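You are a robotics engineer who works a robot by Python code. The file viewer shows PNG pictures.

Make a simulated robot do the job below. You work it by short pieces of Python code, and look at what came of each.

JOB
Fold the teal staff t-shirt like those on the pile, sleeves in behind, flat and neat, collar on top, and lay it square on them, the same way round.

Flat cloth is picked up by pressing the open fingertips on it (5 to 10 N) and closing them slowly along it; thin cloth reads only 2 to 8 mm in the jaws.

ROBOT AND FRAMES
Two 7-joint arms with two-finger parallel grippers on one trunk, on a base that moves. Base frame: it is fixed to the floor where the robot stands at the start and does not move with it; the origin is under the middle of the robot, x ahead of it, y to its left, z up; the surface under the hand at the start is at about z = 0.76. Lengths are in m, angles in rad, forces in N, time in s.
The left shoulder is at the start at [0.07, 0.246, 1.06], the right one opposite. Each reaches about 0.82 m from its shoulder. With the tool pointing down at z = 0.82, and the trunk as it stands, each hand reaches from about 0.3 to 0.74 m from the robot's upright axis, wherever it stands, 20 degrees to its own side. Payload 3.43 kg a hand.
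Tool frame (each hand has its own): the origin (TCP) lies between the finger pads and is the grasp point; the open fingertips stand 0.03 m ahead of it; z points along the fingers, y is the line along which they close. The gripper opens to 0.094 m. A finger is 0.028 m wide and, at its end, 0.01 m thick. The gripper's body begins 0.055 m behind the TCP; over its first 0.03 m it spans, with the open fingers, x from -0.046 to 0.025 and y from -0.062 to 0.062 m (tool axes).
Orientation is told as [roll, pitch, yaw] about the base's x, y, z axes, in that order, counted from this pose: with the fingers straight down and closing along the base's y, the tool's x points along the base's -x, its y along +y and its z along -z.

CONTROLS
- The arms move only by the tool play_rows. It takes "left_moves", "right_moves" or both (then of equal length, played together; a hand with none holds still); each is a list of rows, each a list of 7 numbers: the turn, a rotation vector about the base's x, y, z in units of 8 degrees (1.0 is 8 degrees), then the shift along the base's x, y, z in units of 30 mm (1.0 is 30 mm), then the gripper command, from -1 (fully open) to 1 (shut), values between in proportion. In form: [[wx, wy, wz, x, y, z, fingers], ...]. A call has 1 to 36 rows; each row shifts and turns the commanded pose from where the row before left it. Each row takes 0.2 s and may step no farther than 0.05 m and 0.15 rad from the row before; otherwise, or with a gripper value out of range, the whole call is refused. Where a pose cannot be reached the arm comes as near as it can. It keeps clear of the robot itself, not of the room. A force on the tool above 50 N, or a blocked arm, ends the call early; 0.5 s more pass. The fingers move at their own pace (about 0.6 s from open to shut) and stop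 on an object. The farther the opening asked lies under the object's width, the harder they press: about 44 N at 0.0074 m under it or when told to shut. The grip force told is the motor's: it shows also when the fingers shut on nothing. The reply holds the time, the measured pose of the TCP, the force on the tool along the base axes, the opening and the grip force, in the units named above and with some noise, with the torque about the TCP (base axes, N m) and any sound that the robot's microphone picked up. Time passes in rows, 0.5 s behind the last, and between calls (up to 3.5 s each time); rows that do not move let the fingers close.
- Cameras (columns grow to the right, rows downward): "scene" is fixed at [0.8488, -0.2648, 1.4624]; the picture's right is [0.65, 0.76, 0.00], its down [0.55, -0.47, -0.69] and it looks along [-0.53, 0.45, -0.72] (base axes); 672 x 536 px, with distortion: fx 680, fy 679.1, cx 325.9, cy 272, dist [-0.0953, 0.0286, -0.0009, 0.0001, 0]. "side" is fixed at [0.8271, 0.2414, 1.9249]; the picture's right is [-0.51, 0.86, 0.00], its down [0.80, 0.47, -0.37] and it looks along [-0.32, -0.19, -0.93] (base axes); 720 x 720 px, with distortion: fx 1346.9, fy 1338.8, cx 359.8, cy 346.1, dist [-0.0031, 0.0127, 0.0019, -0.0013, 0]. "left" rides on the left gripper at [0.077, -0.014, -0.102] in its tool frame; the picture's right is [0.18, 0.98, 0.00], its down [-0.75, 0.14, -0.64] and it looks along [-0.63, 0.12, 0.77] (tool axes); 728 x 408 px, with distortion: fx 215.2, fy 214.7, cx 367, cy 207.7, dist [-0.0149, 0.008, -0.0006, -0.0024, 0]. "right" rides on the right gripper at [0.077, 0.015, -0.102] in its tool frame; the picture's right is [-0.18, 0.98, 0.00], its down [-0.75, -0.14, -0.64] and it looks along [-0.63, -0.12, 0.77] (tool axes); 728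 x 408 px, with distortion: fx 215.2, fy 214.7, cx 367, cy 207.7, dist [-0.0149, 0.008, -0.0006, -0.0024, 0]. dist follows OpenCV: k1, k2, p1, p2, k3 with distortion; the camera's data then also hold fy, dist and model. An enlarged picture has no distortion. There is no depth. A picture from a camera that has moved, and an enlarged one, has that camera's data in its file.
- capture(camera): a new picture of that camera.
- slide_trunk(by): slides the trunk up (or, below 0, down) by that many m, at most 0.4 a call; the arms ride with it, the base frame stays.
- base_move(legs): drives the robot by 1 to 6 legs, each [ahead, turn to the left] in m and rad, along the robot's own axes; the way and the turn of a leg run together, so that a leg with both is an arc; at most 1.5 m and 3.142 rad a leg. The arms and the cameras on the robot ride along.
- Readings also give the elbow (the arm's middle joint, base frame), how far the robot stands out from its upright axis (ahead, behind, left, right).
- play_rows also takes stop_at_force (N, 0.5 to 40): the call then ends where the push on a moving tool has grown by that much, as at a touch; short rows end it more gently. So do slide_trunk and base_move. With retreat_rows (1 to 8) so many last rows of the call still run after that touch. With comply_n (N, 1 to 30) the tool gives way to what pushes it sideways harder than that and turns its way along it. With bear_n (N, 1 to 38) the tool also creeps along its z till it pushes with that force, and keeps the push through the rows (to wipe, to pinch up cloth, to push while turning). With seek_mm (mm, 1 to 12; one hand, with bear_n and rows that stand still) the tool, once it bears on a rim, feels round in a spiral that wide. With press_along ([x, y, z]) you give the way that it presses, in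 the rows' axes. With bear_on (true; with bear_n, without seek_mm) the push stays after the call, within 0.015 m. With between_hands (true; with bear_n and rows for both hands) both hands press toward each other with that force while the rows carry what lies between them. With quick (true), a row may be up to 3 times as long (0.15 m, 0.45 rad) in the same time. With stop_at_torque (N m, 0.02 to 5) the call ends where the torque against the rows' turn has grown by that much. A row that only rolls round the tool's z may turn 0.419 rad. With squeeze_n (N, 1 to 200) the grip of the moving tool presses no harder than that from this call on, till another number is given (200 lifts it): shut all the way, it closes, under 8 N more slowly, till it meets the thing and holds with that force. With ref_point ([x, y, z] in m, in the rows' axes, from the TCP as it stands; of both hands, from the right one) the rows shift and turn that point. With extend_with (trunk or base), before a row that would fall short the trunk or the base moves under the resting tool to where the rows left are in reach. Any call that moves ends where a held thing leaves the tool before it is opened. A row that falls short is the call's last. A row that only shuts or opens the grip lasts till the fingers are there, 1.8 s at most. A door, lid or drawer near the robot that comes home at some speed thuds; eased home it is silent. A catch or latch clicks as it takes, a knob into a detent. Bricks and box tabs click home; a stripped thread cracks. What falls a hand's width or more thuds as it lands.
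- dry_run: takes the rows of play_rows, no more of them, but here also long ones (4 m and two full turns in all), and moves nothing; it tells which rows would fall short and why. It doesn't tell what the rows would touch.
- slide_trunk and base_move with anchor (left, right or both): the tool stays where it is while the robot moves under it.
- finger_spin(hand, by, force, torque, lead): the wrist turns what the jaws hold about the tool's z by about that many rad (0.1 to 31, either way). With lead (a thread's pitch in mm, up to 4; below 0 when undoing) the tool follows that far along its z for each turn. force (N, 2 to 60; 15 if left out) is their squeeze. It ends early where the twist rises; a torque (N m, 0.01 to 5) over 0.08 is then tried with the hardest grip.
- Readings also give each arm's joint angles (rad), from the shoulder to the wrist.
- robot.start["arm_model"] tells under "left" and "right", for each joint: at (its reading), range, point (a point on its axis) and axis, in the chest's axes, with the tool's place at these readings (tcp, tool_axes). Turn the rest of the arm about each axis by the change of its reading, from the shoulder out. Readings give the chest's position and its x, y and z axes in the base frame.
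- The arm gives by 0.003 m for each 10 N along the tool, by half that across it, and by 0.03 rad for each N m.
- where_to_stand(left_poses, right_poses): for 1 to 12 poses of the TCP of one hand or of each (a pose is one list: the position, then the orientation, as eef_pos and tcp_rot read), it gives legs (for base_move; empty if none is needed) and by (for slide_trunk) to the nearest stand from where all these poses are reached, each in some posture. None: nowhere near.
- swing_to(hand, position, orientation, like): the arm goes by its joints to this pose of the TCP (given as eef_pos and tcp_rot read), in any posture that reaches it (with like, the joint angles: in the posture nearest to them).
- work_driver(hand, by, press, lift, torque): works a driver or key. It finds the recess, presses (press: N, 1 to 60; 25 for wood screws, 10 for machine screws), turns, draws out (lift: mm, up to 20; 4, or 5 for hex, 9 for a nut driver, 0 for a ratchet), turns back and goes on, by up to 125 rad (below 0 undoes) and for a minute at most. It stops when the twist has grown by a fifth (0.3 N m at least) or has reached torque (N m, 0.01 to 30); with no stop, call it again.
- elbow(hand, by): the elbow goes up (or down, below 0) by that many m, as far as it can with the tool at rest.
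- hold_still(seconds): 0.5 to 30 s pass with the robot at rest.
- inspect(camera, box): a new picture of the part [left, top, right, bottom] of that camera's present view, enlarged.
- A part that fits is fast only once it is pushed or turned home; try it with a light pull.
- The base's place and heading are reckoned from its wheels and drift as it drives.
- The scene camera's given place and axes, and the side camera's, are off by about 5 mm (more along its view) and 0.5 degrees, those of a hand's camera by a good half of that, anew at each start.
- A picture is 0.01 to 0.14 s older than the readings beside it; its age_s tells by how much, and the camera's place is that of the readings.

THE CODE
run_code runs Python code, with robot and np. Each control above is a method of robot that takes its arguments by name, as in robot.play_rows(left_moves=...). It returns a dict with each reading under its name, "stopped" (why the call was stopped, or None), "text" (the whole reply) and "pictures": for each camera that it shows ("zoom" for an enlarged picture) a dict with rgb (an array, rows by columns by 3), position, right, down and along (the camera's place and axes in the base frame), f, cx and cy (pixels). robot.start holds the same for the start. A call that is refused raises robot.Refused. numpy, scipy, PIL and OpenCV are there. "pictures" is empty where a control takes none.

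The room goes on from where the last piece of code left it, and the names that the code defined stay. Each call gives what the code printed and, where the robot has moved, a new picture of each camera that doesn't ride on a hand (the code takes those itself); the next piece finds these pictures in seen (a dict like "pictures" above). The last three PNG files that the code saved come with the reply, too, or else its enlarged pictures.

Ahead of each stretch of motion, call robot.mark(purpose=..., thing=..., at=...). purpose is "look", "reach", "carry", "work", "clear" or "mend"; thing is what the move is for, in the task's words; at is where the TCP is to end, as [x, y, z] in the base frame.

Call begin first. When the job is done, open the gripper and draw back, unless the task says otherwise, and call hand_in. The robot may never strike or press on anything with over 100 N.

Request:
begin()

```text
The code runs in /workdir/runs/start0.
t: 0.0
left_eef_pos: [0.4216, 0.2319, 1.0855]
left_tcp_rot: [0.0, 0.002, -0.002]
left_force: [0.0, 0.0, 0.0]
left_torque: [0.0, 0.0, 0.0]
left_gripper_width: 0.094
left_gripper_force: 0.1
left_joint angles: [2.66, 0.899, 0.934, 1.899, -0.223, -2.04, 1.499]
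left_elbow: [0.178, 0.458, 1.228]
right_eef_pos: [0.3444, -0.0995, 1.0476]
right_tcp_rot: [0.0, 0.0, 0.002]
right_force: [0.0, 0.0, 0.0]
right_torque: [0.0, 0.0, 0.0]
right_gripper_width: 0.094
right_gripper_force: 0.1
right_joint angles: [2.615, 0.663, 1.107, 2.121, -0.243, -1.716, 1.723]
right_elbow: [0.204, -0.403, 1.264]
trunk travel left (down, up): [-0.64, 0.2]
robot x, y, heading: [-0.0025, 0.0015, 0.002]
stands out: [0.48, 0.27, 0.54, 0.48]
chest position: [0.0001, 0.0, 1.0596]
chest axes: [[1.0, 0.0, -0.0002], [0.0, 1.0, 0.0], [0.0002, 0.0, 1.0]]
at 0 s; pictures: scene, side
```

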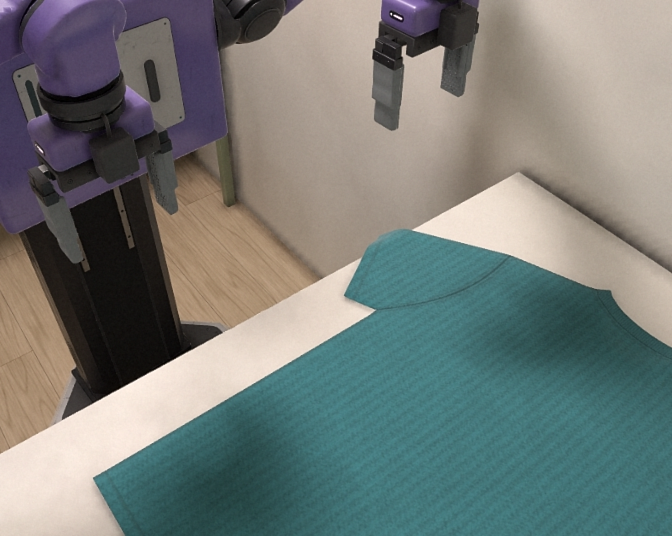

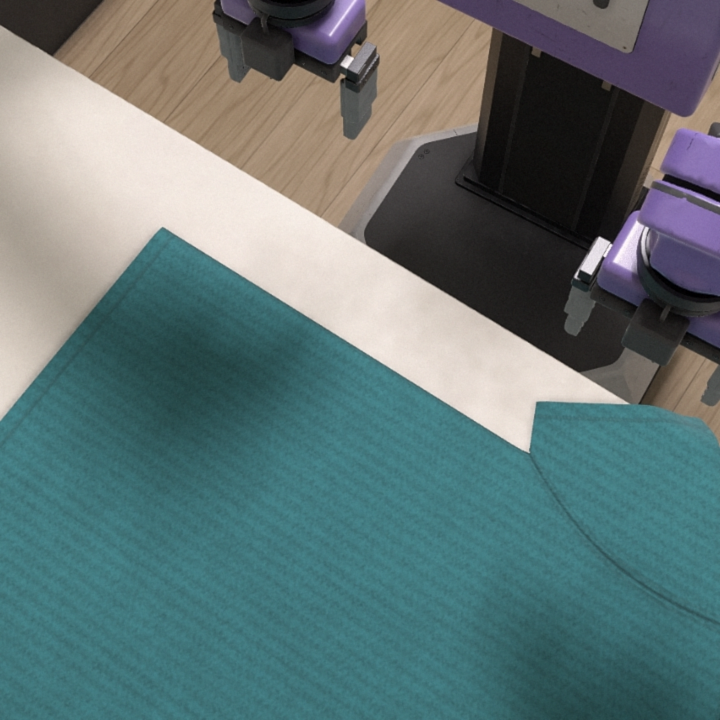

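```python
import numpy as np, cv2, json
from PIL import Image
def save(p,name):
    Image.fromarray(np.asarray(p['rgb']).astype(np.uint8)).save(name)
rl=robot.capture(camera='left'); rr=robot.capture(camera='right')
print(rl['text'])
print(rl.keys())
L0=rl['pictures']['left']; R0=rr['pictures']['right']
print({k:v for k,v in L0.items() if k!='rgb'})
for p,n in((L0,'l0.png'),(R0,'r0.png')):
    Image.fromarray(p['rgb']).resize((1456,816),Image.LANCZOS).save(n)
print(robot.start.keys())
print(robot.start['arm_model'])
print({k:v for k,v in robot.start['pictures']['scene'].items() if k!='rgb'})
```

```text
taken
dict_keys(['stopped', 'text', 'taken', 'pictures'])
{'position': array([0.3451, 0.2174, 1.1863]), 'right': array([-1.831e-01,  9.831e-01,  6.000e-04]), 'down': array([0.7541, 0.1401, 0.6417]), 'along': array([ 0.6307,  0.1179, -0.767 ]), 'f': 215.2, 'cx': 367.0, 'cy': 207.7, 'fy': 214.7, 'dist': array([-0.0149,  0.008 , -0.0006, -0.0024,  0.    ]), 'model': 'radial', 'age_s': 0.036}
dict_keys(['stopped', 'text', 't', 'left_eef_pos', 'left_tcp_rot', 'left_force', 'left_torque', 'left_gripper_width', 'left_gripper_force', 'left_joint angles', 'left_elbow', 'right_eef_pos', 'right_tcp_rot', 'right_force', 'right_torque', 'right_gripper_width', 'right_gripper_force', 'right_joint angles', 'right_elbow', 'trunk travel left (down, up)', 'robot x, y, heading', 'stands out', 'chest position', 'chest axes', 'pictures', 'arm_model'])
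{'left': {'at': [2.66023, 0.89832, 0.93393, 1.89962, -0.2227, -2.03994, 1.50011], 'range': [[-1.15192, 2.96706], [-0.40143, 2.56563], [-2.56563, 2.56563], [0.03491, 2.51327], [-2.86234, 2.86234], [-2.86234, 2.86234], [-3.00197, 3.00197]], 'point': [[0.0698, 0.1771, 0.0001], [0.0698, 0.2463, 0.0001], [0.0949, 0.3142, 0.048], [0.1776, 0.4579, 0.1683], [0.2664, 0.3973, 0.196], [0.4214, 0.2321, 0.2162], [0.4213, 0.232, 0.1612]], 'axis': [[0.0, -1.0, 0.0], [-0.8864, 0.0, 0.4629], [-0.2883, -0.7823, -0.5521], [0.4974, 0.3704, -0.7845], [-0.6813, 0.7266, -0.0889], [-0.8635, -0.06, 0.5008], [0.0006, 0.0007, 1.0]], 'slides': [False, False, False, False, False, False, False], 'tcp': [0.4213, 0.232, 0.0262], 'tool_axes': [[-1.0, 0.001, 0.0006], [0.001, 1.0, -0.0007], [-0.0006, -0.0007, -1.0]]}, 'right': {'at': [2.6152, 0.66253, 1.10706, 2.12145, -0.24295, -1.71531, 1.72351], 'range': [[-1.15192, 2.96706], [-0.40143, 2.56563], [-2.56563, 2.56563], [0.03491, 2.51327], [-2.86234, 2.86234], [-2.86234, 2.86234], [-3.00197, 3.00197]], 'point': [[0.0698, -0.1771, 0.0001], [0.0698, -0.2463, 0.0001], [0.1042, -0.2997, 0.0593], [0.2042, -0.4034, 0.2049], [0.2628, -0.3093, 0.2108], [0.3442, -0.0994, 0.1783], [0.3442, -0.0994, 0.1233]], 'axis': [[0.0, -1.0, 0.0], [0.8647, 0.0, -0.5023], [0.3961, -0.6151, 0.6818], [-0.6352, 0.3527, 0.6872], [0.3579, 0.9228, -0.1428], [0.8554, 0.1328, -0.5006], [-0.0004, -0.0004, -1.0]], 'slides': [False, False, False, False, False, False, False], 'tcp': [0.3441, -0.0995, -0.0117], 'tool_axes': [[-1.0, -0.0016, 0.0004], [-0.0016, 1.0, -0.0004], [-0.0004, -0.0004, -1.0]]}}
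{'position': array([ 0.8488, -0.2648,  1.4624]), 'right': array([0.6524, 0.7579, 0.    ]), 'down': array([ 0.546 , -0.47  , -0.6936]), 'along': array([-0.5256,  0.4524, -0.7204]), 'f': 680.0, 'cx': 325.9, 'cy': 272.0, 'fy': 679.1, 'dist': array([-0.0953,  0.0286, -0.0009,  0.0001,  0.    ]), 'model': 'radial', 'age_s': 0.081}
at 0 s; pictures: l0.png, r0.png
```

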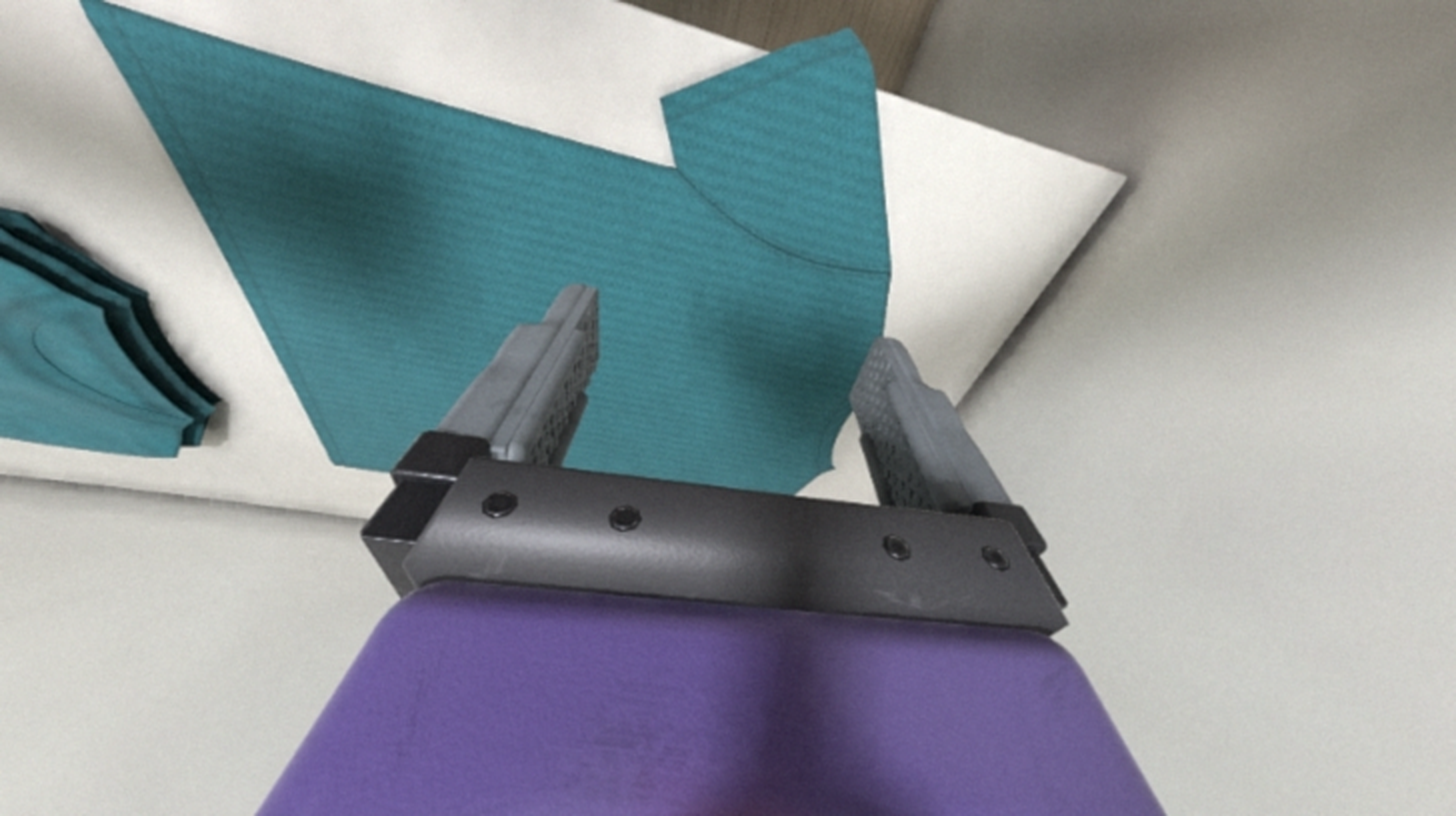

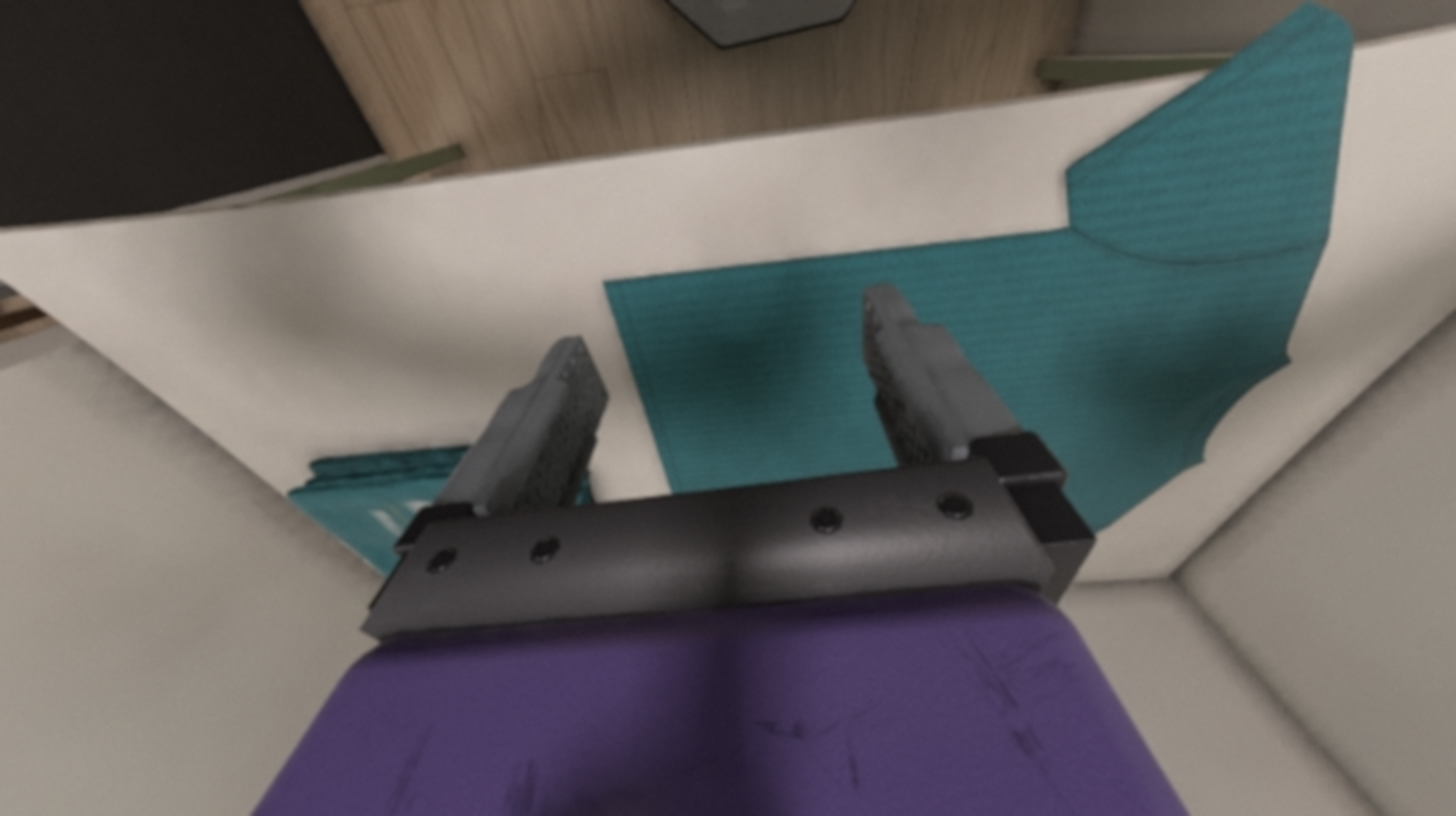

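```python
def proj(p,P):
    P=np.asarray(P,float); d=P-np.asarray(p['position'])
    X=d@np.asarray(p['right']);Y=d@np.asarray(p['down']);Z=d@np.asarray(p['along'])
    x=X/Z;y=Y/Z
    k=p.get('dist',None)
    if k is not None:
        k1,k2,p1,p2,k3=k; r2=x*x+y*y
        rad=1+k1*r2+k2*r2**2+k3*r2**3
        x,y=x*rad+2*p1*x*y+p2*(r2+2*x*x), y*rad+p1*(r2+2*y*y)+2*p2*x*y
    u=p['f']*x+p['cx']; v=p.get('fy',p['f'])*y+p['cy']
    u=np.where(Z>0.01,u,-1e4)
    return np.stack([u,v],-1)
def ray(p,uv):
    K=np.array([[p['f'],0,p['cx']],[0,p.get('fy',p['f']),p['cy']],[0,0,1]])
    k=p.get('dist',None); k=np.zeros(5) if k is None else np.asarray(k,float)
    x,y=cv2.undistortPointsIter(np.array([[uv]],float),K,k,None,None,(cv2.TERM_CRITERIA_COUNT|cv2.TERM_CRITERIA_EPS,50,1e-9))[0,0]
    d=x*np.asarray(p['right'])+y*np.asarray(p['down'])+np.asarray(p['along'])
    return np.asarray(p['position'],float),d/np.linalg.norm(d)
def back(p,uv,z=0.76):
    o,d=ray(p,uv); return o+d*(z-o[2])/d[2]
def tri(lst):
    A=np.zeros((3,3));b=np.zeros(3);R=[]
    for p,uv in lst:
        o,d=ray(p,uv);M=np.eye(3)-np.outer(d,d);A+=M;b+=M@o;R.append((o,M))
    X=np.linalg.solve(A,b)
    return X,[float(np.linalg.norm(M@(X-o))) for o,M in R]
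def ortho(p,name=None,z=0.76,xr=(0.1,1.15),yr=(-0.95,0.75),res=0.00125,grid=0.1,pts=None):
    xs=np.arange(xr[1],xr[0],-res); ys=np.arange(yr[1],yr[0],-res)
    X,Y=np.meshgrid(xs,ys,indexing='ij')
    uv=proj(p,np.stack([X,Y,np.full_like(X,z)],-1)).astype(np.float32)
    im=cv2.remap(np.ascontiguousarray(p['rgb']).astype(np.uint8),uv[...,0],uv[...,1],cv2.INTER_CUBIC)
    if grid:
        ov=im.copy()
        for x in np.arange(np.ceil(xr[0]/grid)*grid,xr[1],grid):
            r=int(round((xr[1]-x)/res)); cv2.line(ov,(0,r),(im.shape[1],r),(255,255,0),1); cv2.putText(im,'%.2f'%x,(2,r-2),0,0.4,(255,0,0),1); cv2.putText(ov,'%.2f'%x,(2,r-2),0,0.4,(255,0,0),1)
        for y in np.arange(np.ceil(yr[0]/grid)*grid,yr[1],grid):
            c=int(round((yr[1]-y)/res)); cv2.line(ov,(c,0),(c,im.shape[0]),(255,255,0),1); cv2.putText(im,'%.2f'%y,(c+2,12),0,0.4,(255,0,0),1); cv2.putText(ov,'%.2f'%y,(c+2,12),0,0.4,(255,0,0),1)
        im=cv2.addWeighted(im,0.75,ov,0.25,0)
    if pts is not None:
        for q in pts:
            cv2.circle(im,(int(round((yr[1]-q[1])/res)),int(round((xr[1]-q[0])/res))),3,(255,0,0),1)
    if name: Image.fromarray(im).save(name)
    return im
S0=robot.start['pictures']['scene'];D0=robot.start['pictures']['side']
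ortho(L0,'o1.png');ortho(R0,'o2.png')
a=ortho(S0);b=ortho(D0)
Image.fromarray(np.maximum(a//2+b//2,0)).save('o3.png')
```

```text
at 0 s; pictures: o1.png, o2.png, o3.png
```

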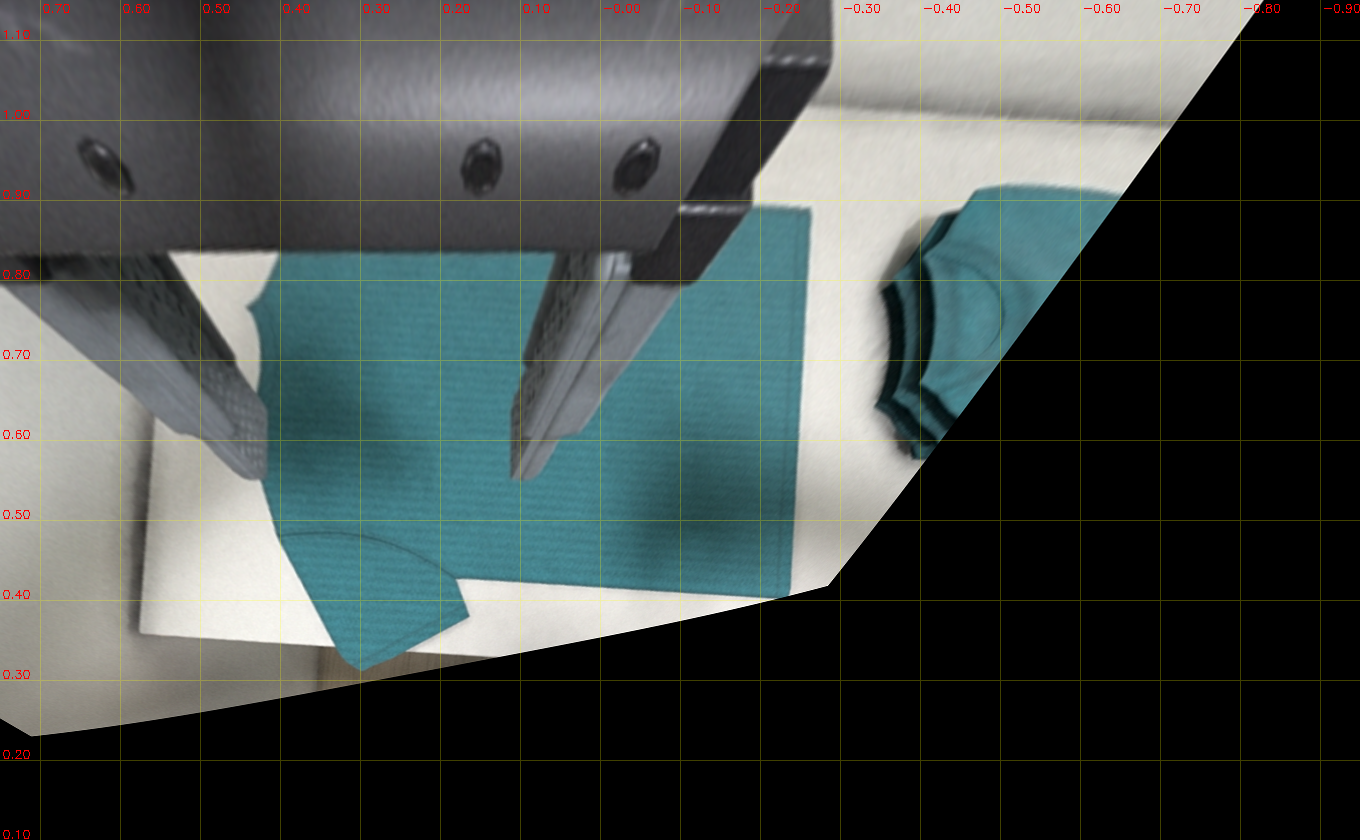

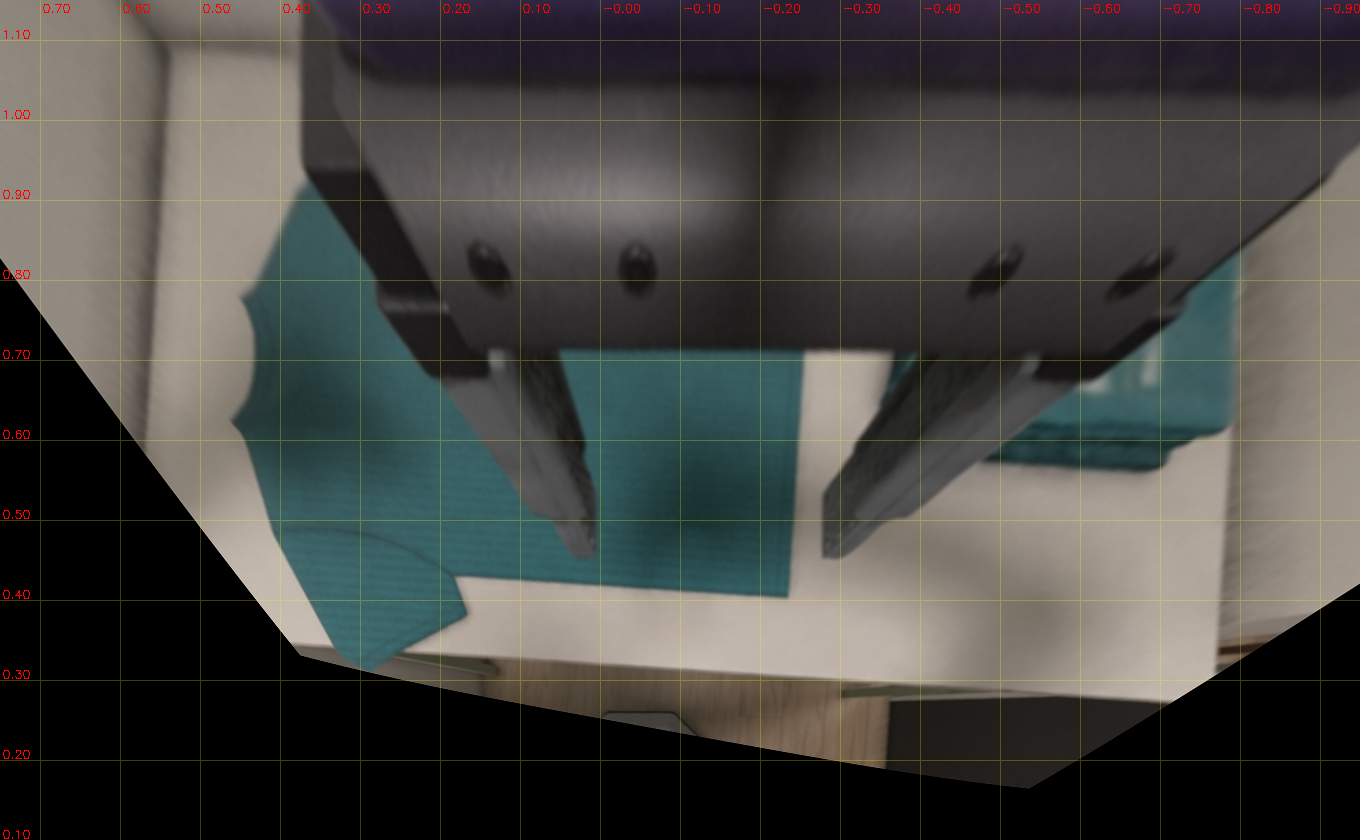

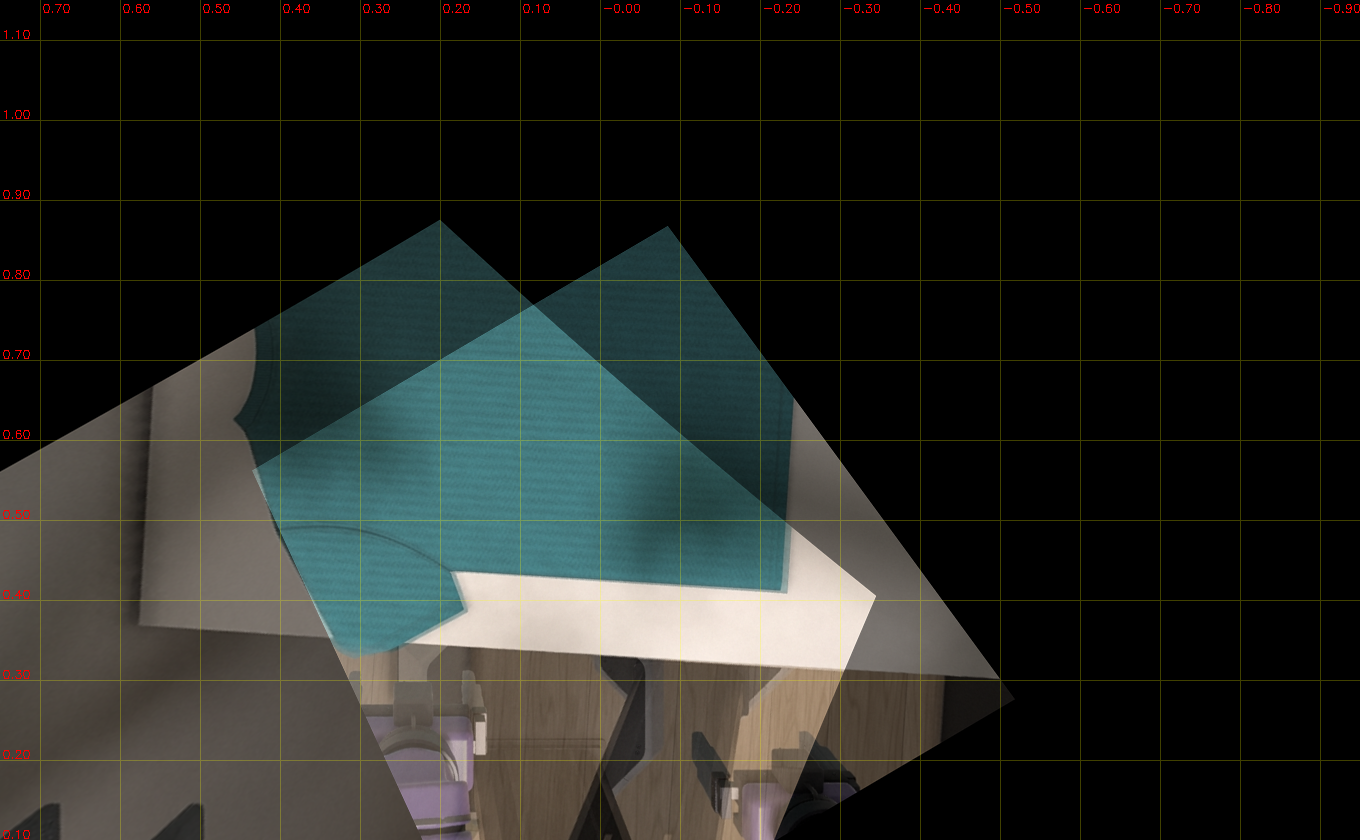

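```python
z1=robot.inspect(camera='left',box=[0,90,150,250])['pictures']['zoom']
z2=robot.inspect(camera='right',box=[130,200,320,300])['pictures']['zoom']
z3=robot.inspect(camera='right',box=[140,0,620,120])['pictures']['zoom']
print(z1['rgb'].shape,z2['rgb'].shape,{k:v for k,v in z1.items() if k!='rgb'})
```

```text
(409, 728, 3) (409, 728, 3) {'position': array([0.3451, 0.2174, 1.1863]), 'right': array([-1.831e-01,  9.831e-01,  6.000e-04]), 'down': array([0.7541, 0.1401, 0.6417]), 'along': array([ 0.6307,  0.1179, -0.767 ]), 'f': 548.0, 'cx': 956.1, 'cy': 300.0, 'age_s': 0.036}
at 0 s; pictures: 004_zoom.png, 005_zoom.png, 006_zoom.png
```

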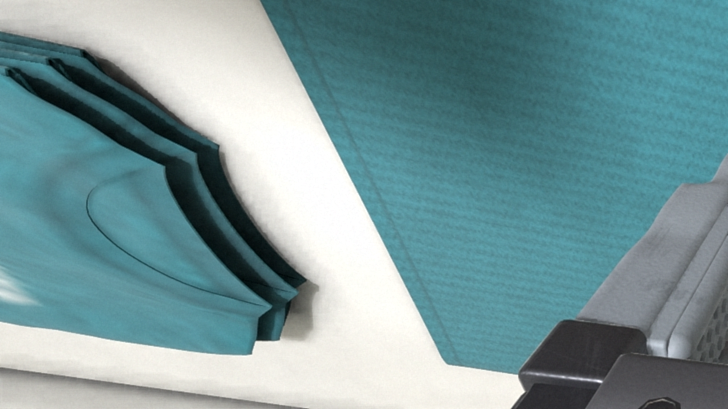

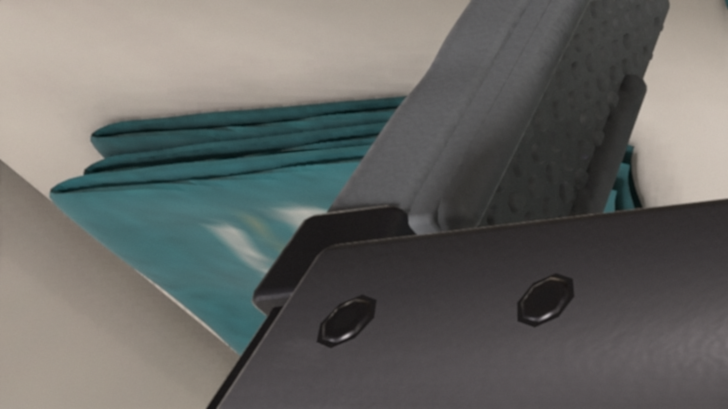

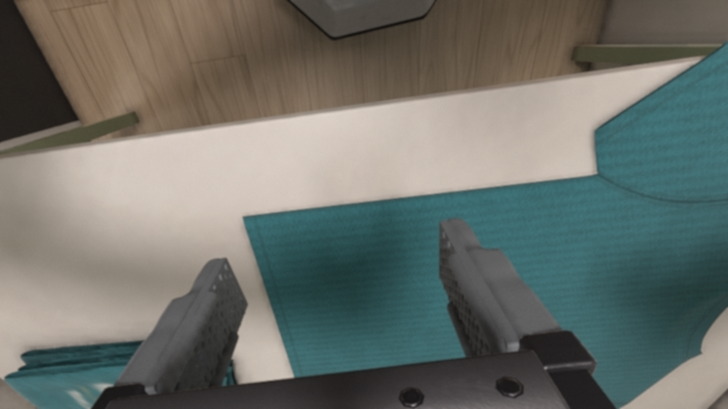

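```python
print('top near collar tip',tri([(z1,(166,165)),(z2,(611,190))]))
print('bottom near collar tip',tri([(z1,(219,146)),(z2,(633,147))]))
for nm,l in dict(hemnear=[(S0,(93,478)),(D0,(163,227)),(R0,(302,141))],armpit=[(S0,(375,309)),(D0,(529,453)),(R0,(535,114)),(L0,(338,84))],sleevelow=[(S0,(344,295)),(D0,(537,402)),(R0,(533,86)),(L0,(330,49))],collar=[(S0,(611,291)),(R0,(645,180))],tablecorner=[(S0,(519,172)),(L0,(563,88))]).items():
    print(nm,tri(l))
za=robot.inspect(camera='scene',box=[320,200,500,340])['pictures']['zoom']
zb=robot.inspect(camera='scene',box=[60,440,180,536])['pictures']['zoom']
zc=robot.inspect(camera='scene',box=[540,250,672,370])['pictures']['zoom']
```

```text
top near collar tip (array([ 0.64998593, -0.35459462,  0.79141141]), [0.0021991047525249116, 0.002199104752524843])
bottom near collar tip (array([ 0.64805156, -0.34791296,  0.75677476]), [0.0014716341190044162, 0.0014716341190039747])
hemnear (array([ 0.40720575, -0.23206478,  0.75209106]), [0.002198502293320356, 0.005137081613244741, 0.0035642782982989126])
armpit (array([0.43155813, 0.18497673, 0.75586052]), [0.001353948083340815, 0.004395683993941199, 0.0024611248511630193, 0.004854043008619983])
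sleevelow (array([0.38439789, 0.16829786, 0.75676315]), [0.00012229674737169747, 0.004471284874221998, 0.0017957017584221194, 0.005744821255135259])
collar (array([0.62630374, 0.46631355, 0.75407655]), [0.001404099778229218, 0.0014040997782293616])
tablecorner (array([0.36074907, 0.59161393, 0.74428683]), [0.0025699153017977616, 0.0025699153017978904])
at 0 s; pictures: 007_zoom.png, 008_zoom.png, 009_zoom.png
```

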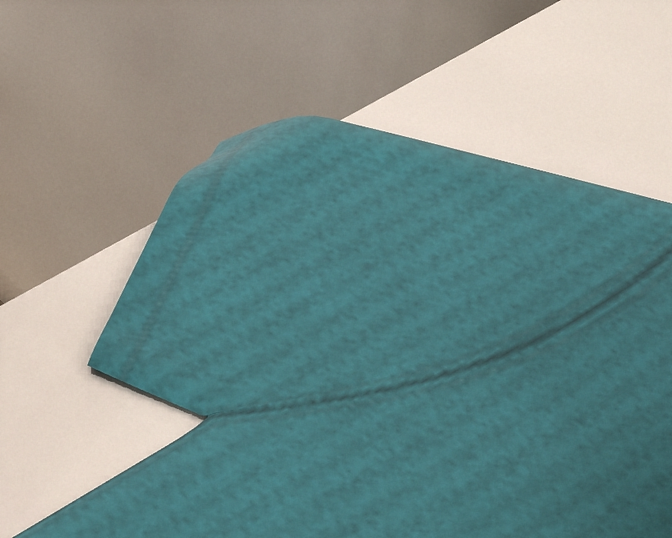

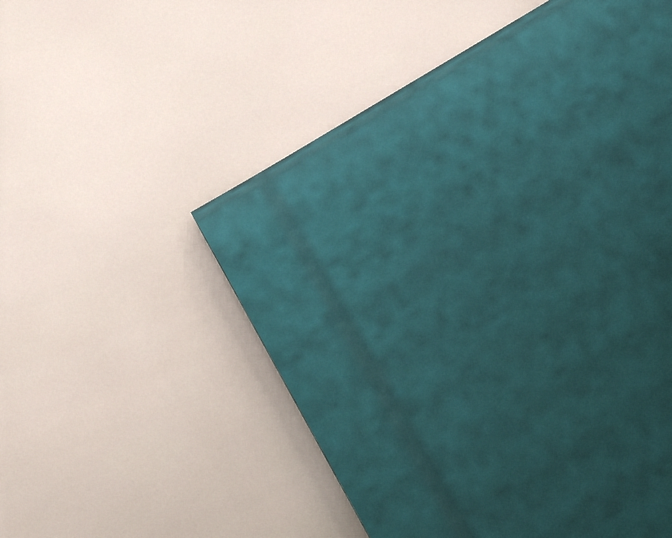

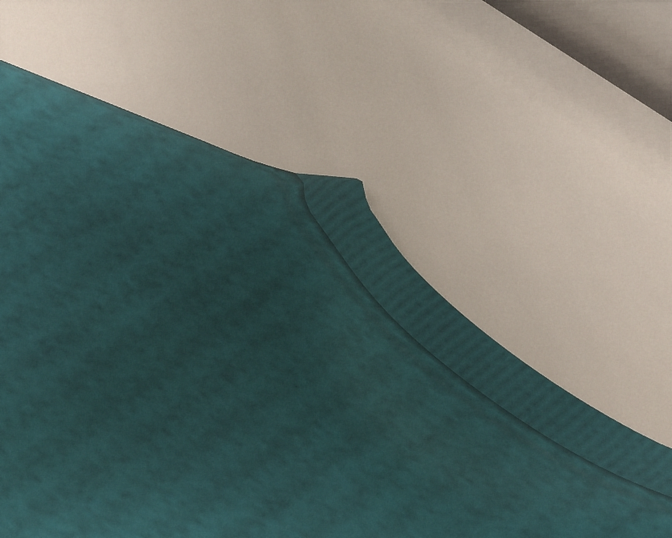

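```python
Image.fromarray(S0['rgb']).resize((1344,1072),Image.LANCZOS).save('s.png')
Image.fromarray(D0['rgb']).resize((1440,1440),Image.LANCZOS).save('d.png')
print('chest lower left corner',tri([(S0,(224,137)),(D0,(694,115))]))
print('plate corner',tri([(S0,(186,122)),(D0,(633,52))]))
print('legs',back(R0,(229,76),0),back(R0,(520,34),0),back(S0,(230,205),0))
print('base front',back(R0,(361,24),0.2),back(R0,(421,10),0.2),back(R0,(361,24),0.1),back(R0,(361,24),0.0))
print('cabinet',back(R0,(193,77),0),back(R0,(150,0),0))
for q in [(475,125),(407,138),(340,228)]: print(back(D0,q,0.2),back(D0,q,0.1))
```

```text
chest lower left corner (array([0.11261668, 0.17123194, 0.87571652]), [0.0022448378528272398, 0.002244837852827274])
plate corner (array([0.12773256, 0.10386483, 0.94055903]), [0.00028139505914552765, 0.00028139505914575794])
legs [ 0.31704969 -0.73789002  0.        ] [0.3987086  0.54526821 0.        ] [-0.65857841  0.61404074  0.        ]
base front [ 0.25125121 -0.09952763  0.2       ] [0.25237661 0.10034982 0.2       ] [ 0.24957169 -0.1011944   0.1       ] [ 0.24789216 -0.10286117  0.        ]
cabinet [ 0.29091487 -0.90307266  0.        ] [ 0.03888269 -0.88355006  0.        ]
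[-0.1628258  -0.14398814  0.2       ] [-0.22021613 -0.16633077  0.1       ]
[-0.09229823 -0.21961947  0.2       ] [-0.14559976 -0.24634679  0.1       ]
[ 0.08600069 -0.22821598  0.2       ] [ 0.04303592 -0.25544167  0.1       ]
at 0 s; pictures: s.png, d.png
```

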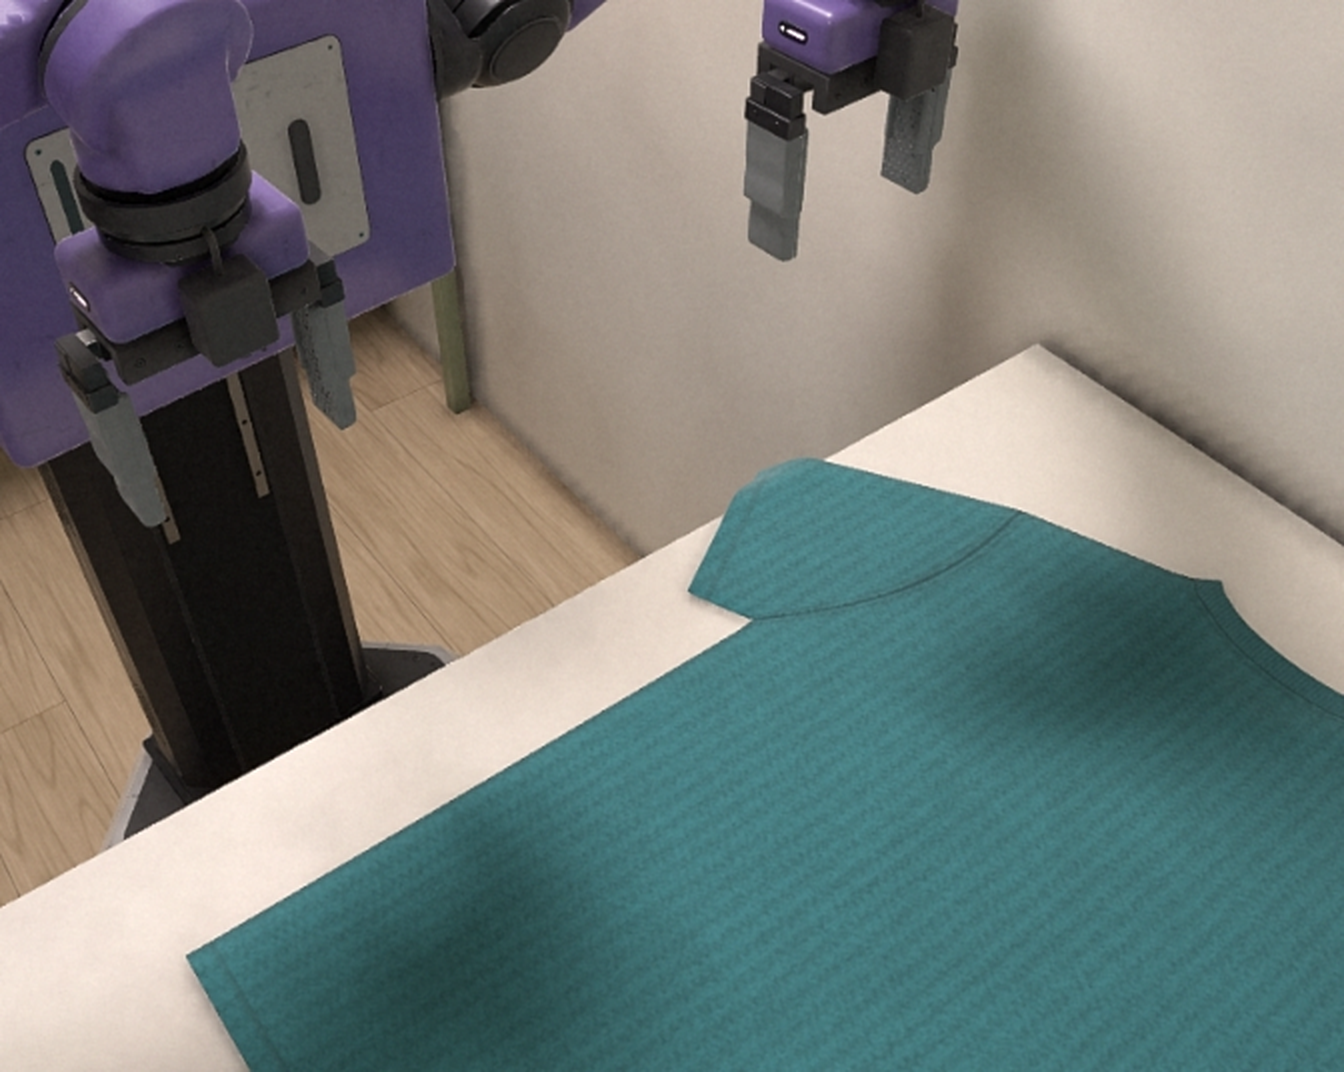

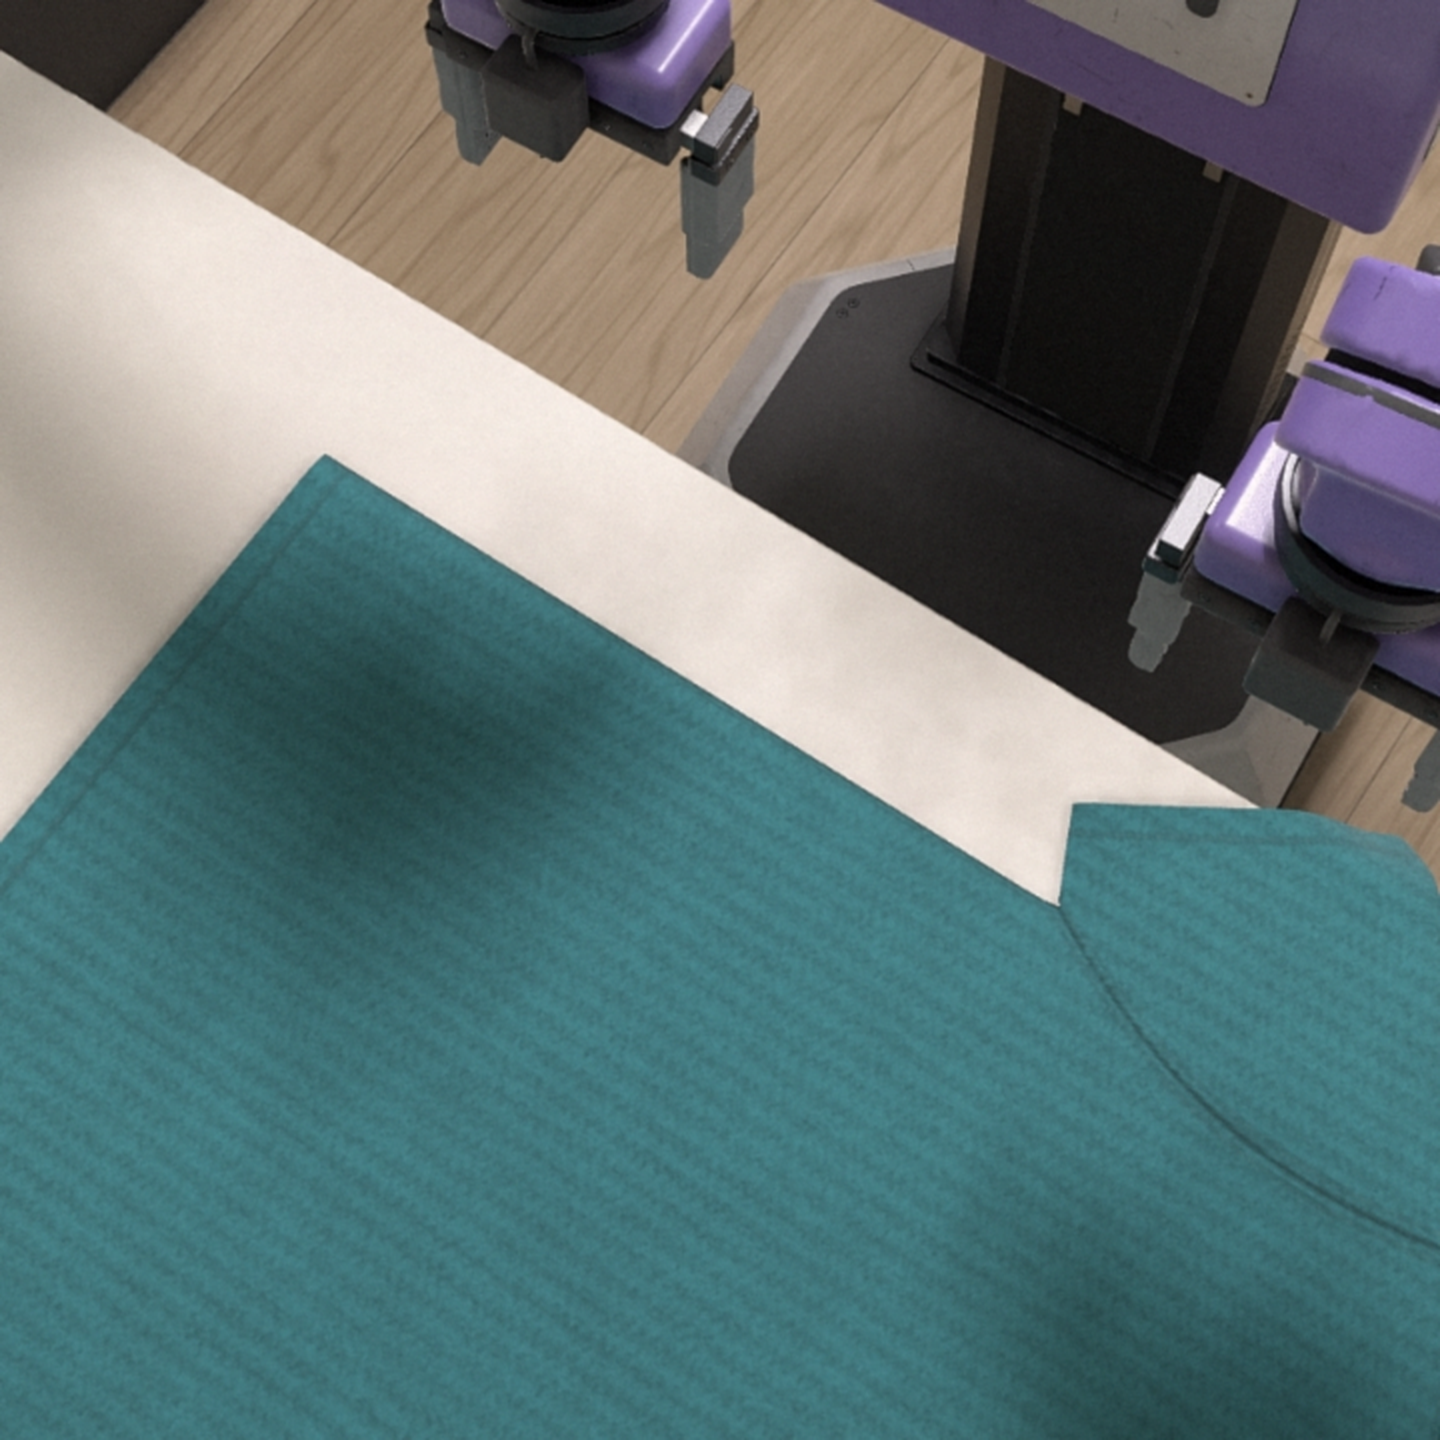

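```python
print('rail ends',tri([(S0,(131.5,248)),(D0,(607,89))]),tri([(S0,(86,271)),(D0,(536,56))]))
print('plate corner',tri([(S0,(73,371)),(D0,(456,180))]))
from scipy.spatial.transform import Rotation as Rot
from scipy.optimize import least_squares
AM=robot.start['arm_model']
def fk(h,q):
    m=AM[h];R=np.eye(3);t=np.zeros(3);pts=[]
    for i in range(7):
        p=np.array(m['point'][i]);a=np.array(m['axis'][i]);a=a/np.linalg.norm(a)
        pts.append(R@p+t)
        Ri=Rot.from_rotvec(a*(q[i]-m['at'][i])).as_matrix()
        t=t+R@(p-Ri@p);R=R@Ri
    return R@np.array(m['tcp'])+t,R@np.array(m['tool_axes']).T,np.array(pts)
for h in('left','right'):
    p,R,pts=fk(h,AM[h]['at']);print(p,np.linalg.norm(pts[3]-pts[1]),np.linalg.norm(pts[5]-pts[3]),np.linalg.norm(p-pts[5]))
for P,o in [([1.02,0.25,0.785],[0,0,0]),([1.02,0.25,0.785],[0,-0.3,0]),([1.0,0.25,0.785],[0,-0.5,0])]:
    r=robot.where_to_stand(left_poses=[P+o],right_poses=[[0.875,-0.245,0.785,0,0,0]]);print(r['text'] if r else r)
zz=robot.inspect(camera='right',box=[0,60,160,260])['pictures']['zoom']
zy=robot.inspect(camera='right',box=[520,200,728,408])['pictures']['zoom']
```

```text
rail ends (array([-0.06146437,  0.04970611,  0.59352737]), [0.004183244261019131, 0.004183244261019148]) (array([-0.05974225, -0.0427381 ,  0.59537717]), [0.005322073714398129, 0.005322073714398164])
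plate corner (array([-0.00668296, -0.11434702,  0.39022502]), [0.04371318930066966, 0.043713189300669635])
[0.4213 0.232  0.0262] 0.2910096905602973 0.3357357442989947 0.19000005263157166
[ 0.3441 -0.0995 -0.0117] 0.2910099826466439 0.33574329479529447 0.19000005263157163
legs: [[0.3, 0.0], [0.0, -0.262]]
by: -0.1
legs: [[0.3, 0.0]]
by: -0.1
legs: [[0.3, 0.0]]
by: -0.1
at 0 s; pictures: scene, side, 013_zoom.png, 014_zoom.png
```

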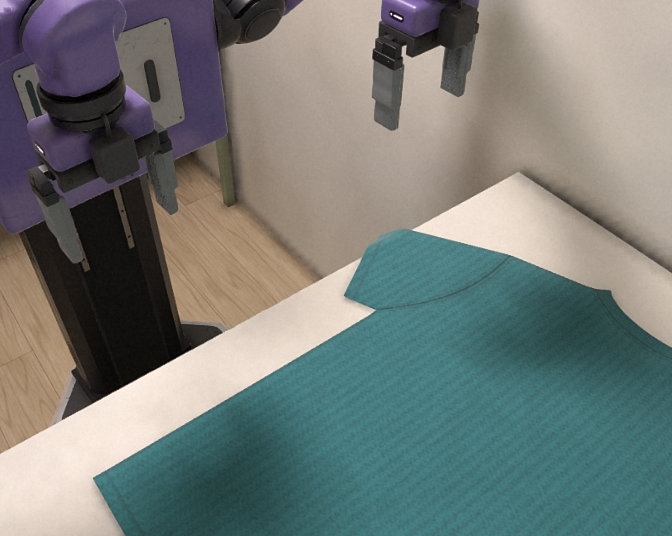

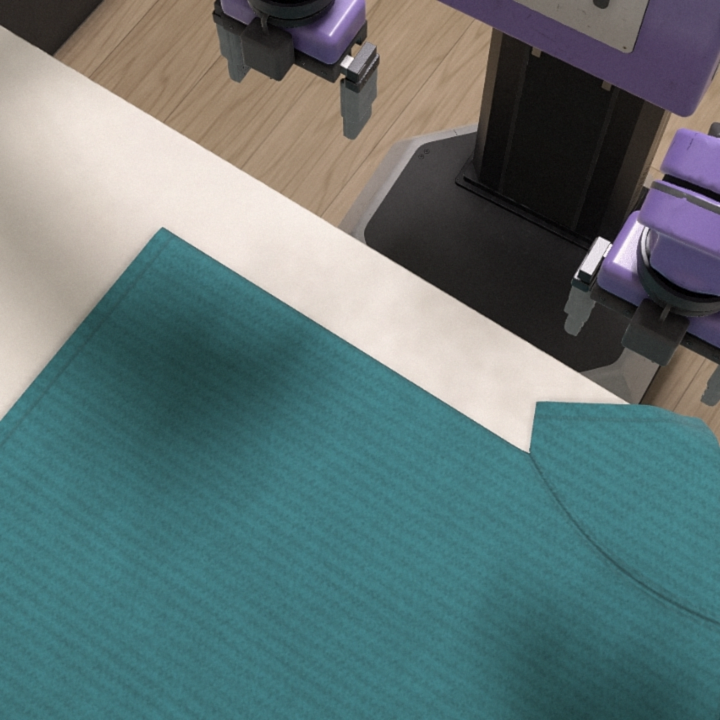

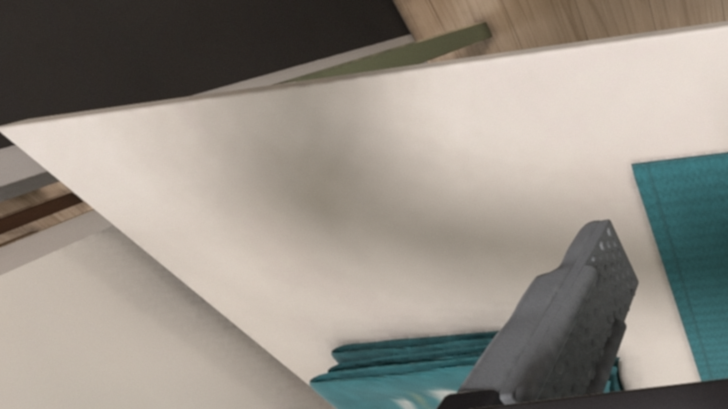

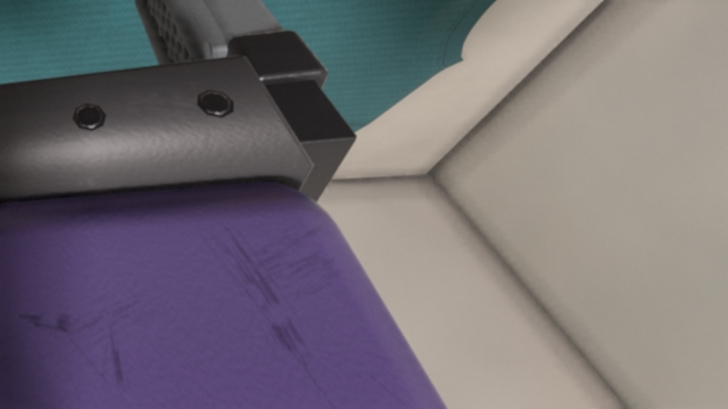

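```python
print(back(zz,(0,272),0),back(zz,(112,228),0))
print('table right corner',back(zz,(0,128),0.752),back(zz,(310,382),0.752))
print('far left corner',back(zy,(430,176),0.752))
print('cabinet',back(zz,(412,35),0),back(zz,(394,0),0), back(zz,(412,35),0.1))
ortho(R0,'o1.png',z=0.0,xr=(-0.3,1.5),yr=(-2.5,1.0),res=0.003,grid=0.25)
ortho(z1,'o2.png',z=0.79,xr=(0.5,1.0),yr=(-0.8,-0.2),res=0.0006,grid=0.05)
ortho(z2,'o3.png',z=0.79,xr=(0.5,1.0),yr=(-0.8,-0.2),res=0.0006,grid=0.05)
```

```text
[ 0.63908716 -2.66958758  0.        ] [ 0.57364465 -2.13119337  0.        ]
table right corner [ 0.2728992 -0.7755896  0.752    ] [ 0.62263191 -0.79621653  0.752     ]
far left corner [1.11798948 0.56230641 0.752     ]
cabinet [ 0.29332347 -0.90226603  0.        ] [ 0.2278241  -0.89529033  0.        ] [ 0.29105107 -0.83106161  0.1       ]
at 0 s; pictures: o1.png, o2.png, o3.png
```

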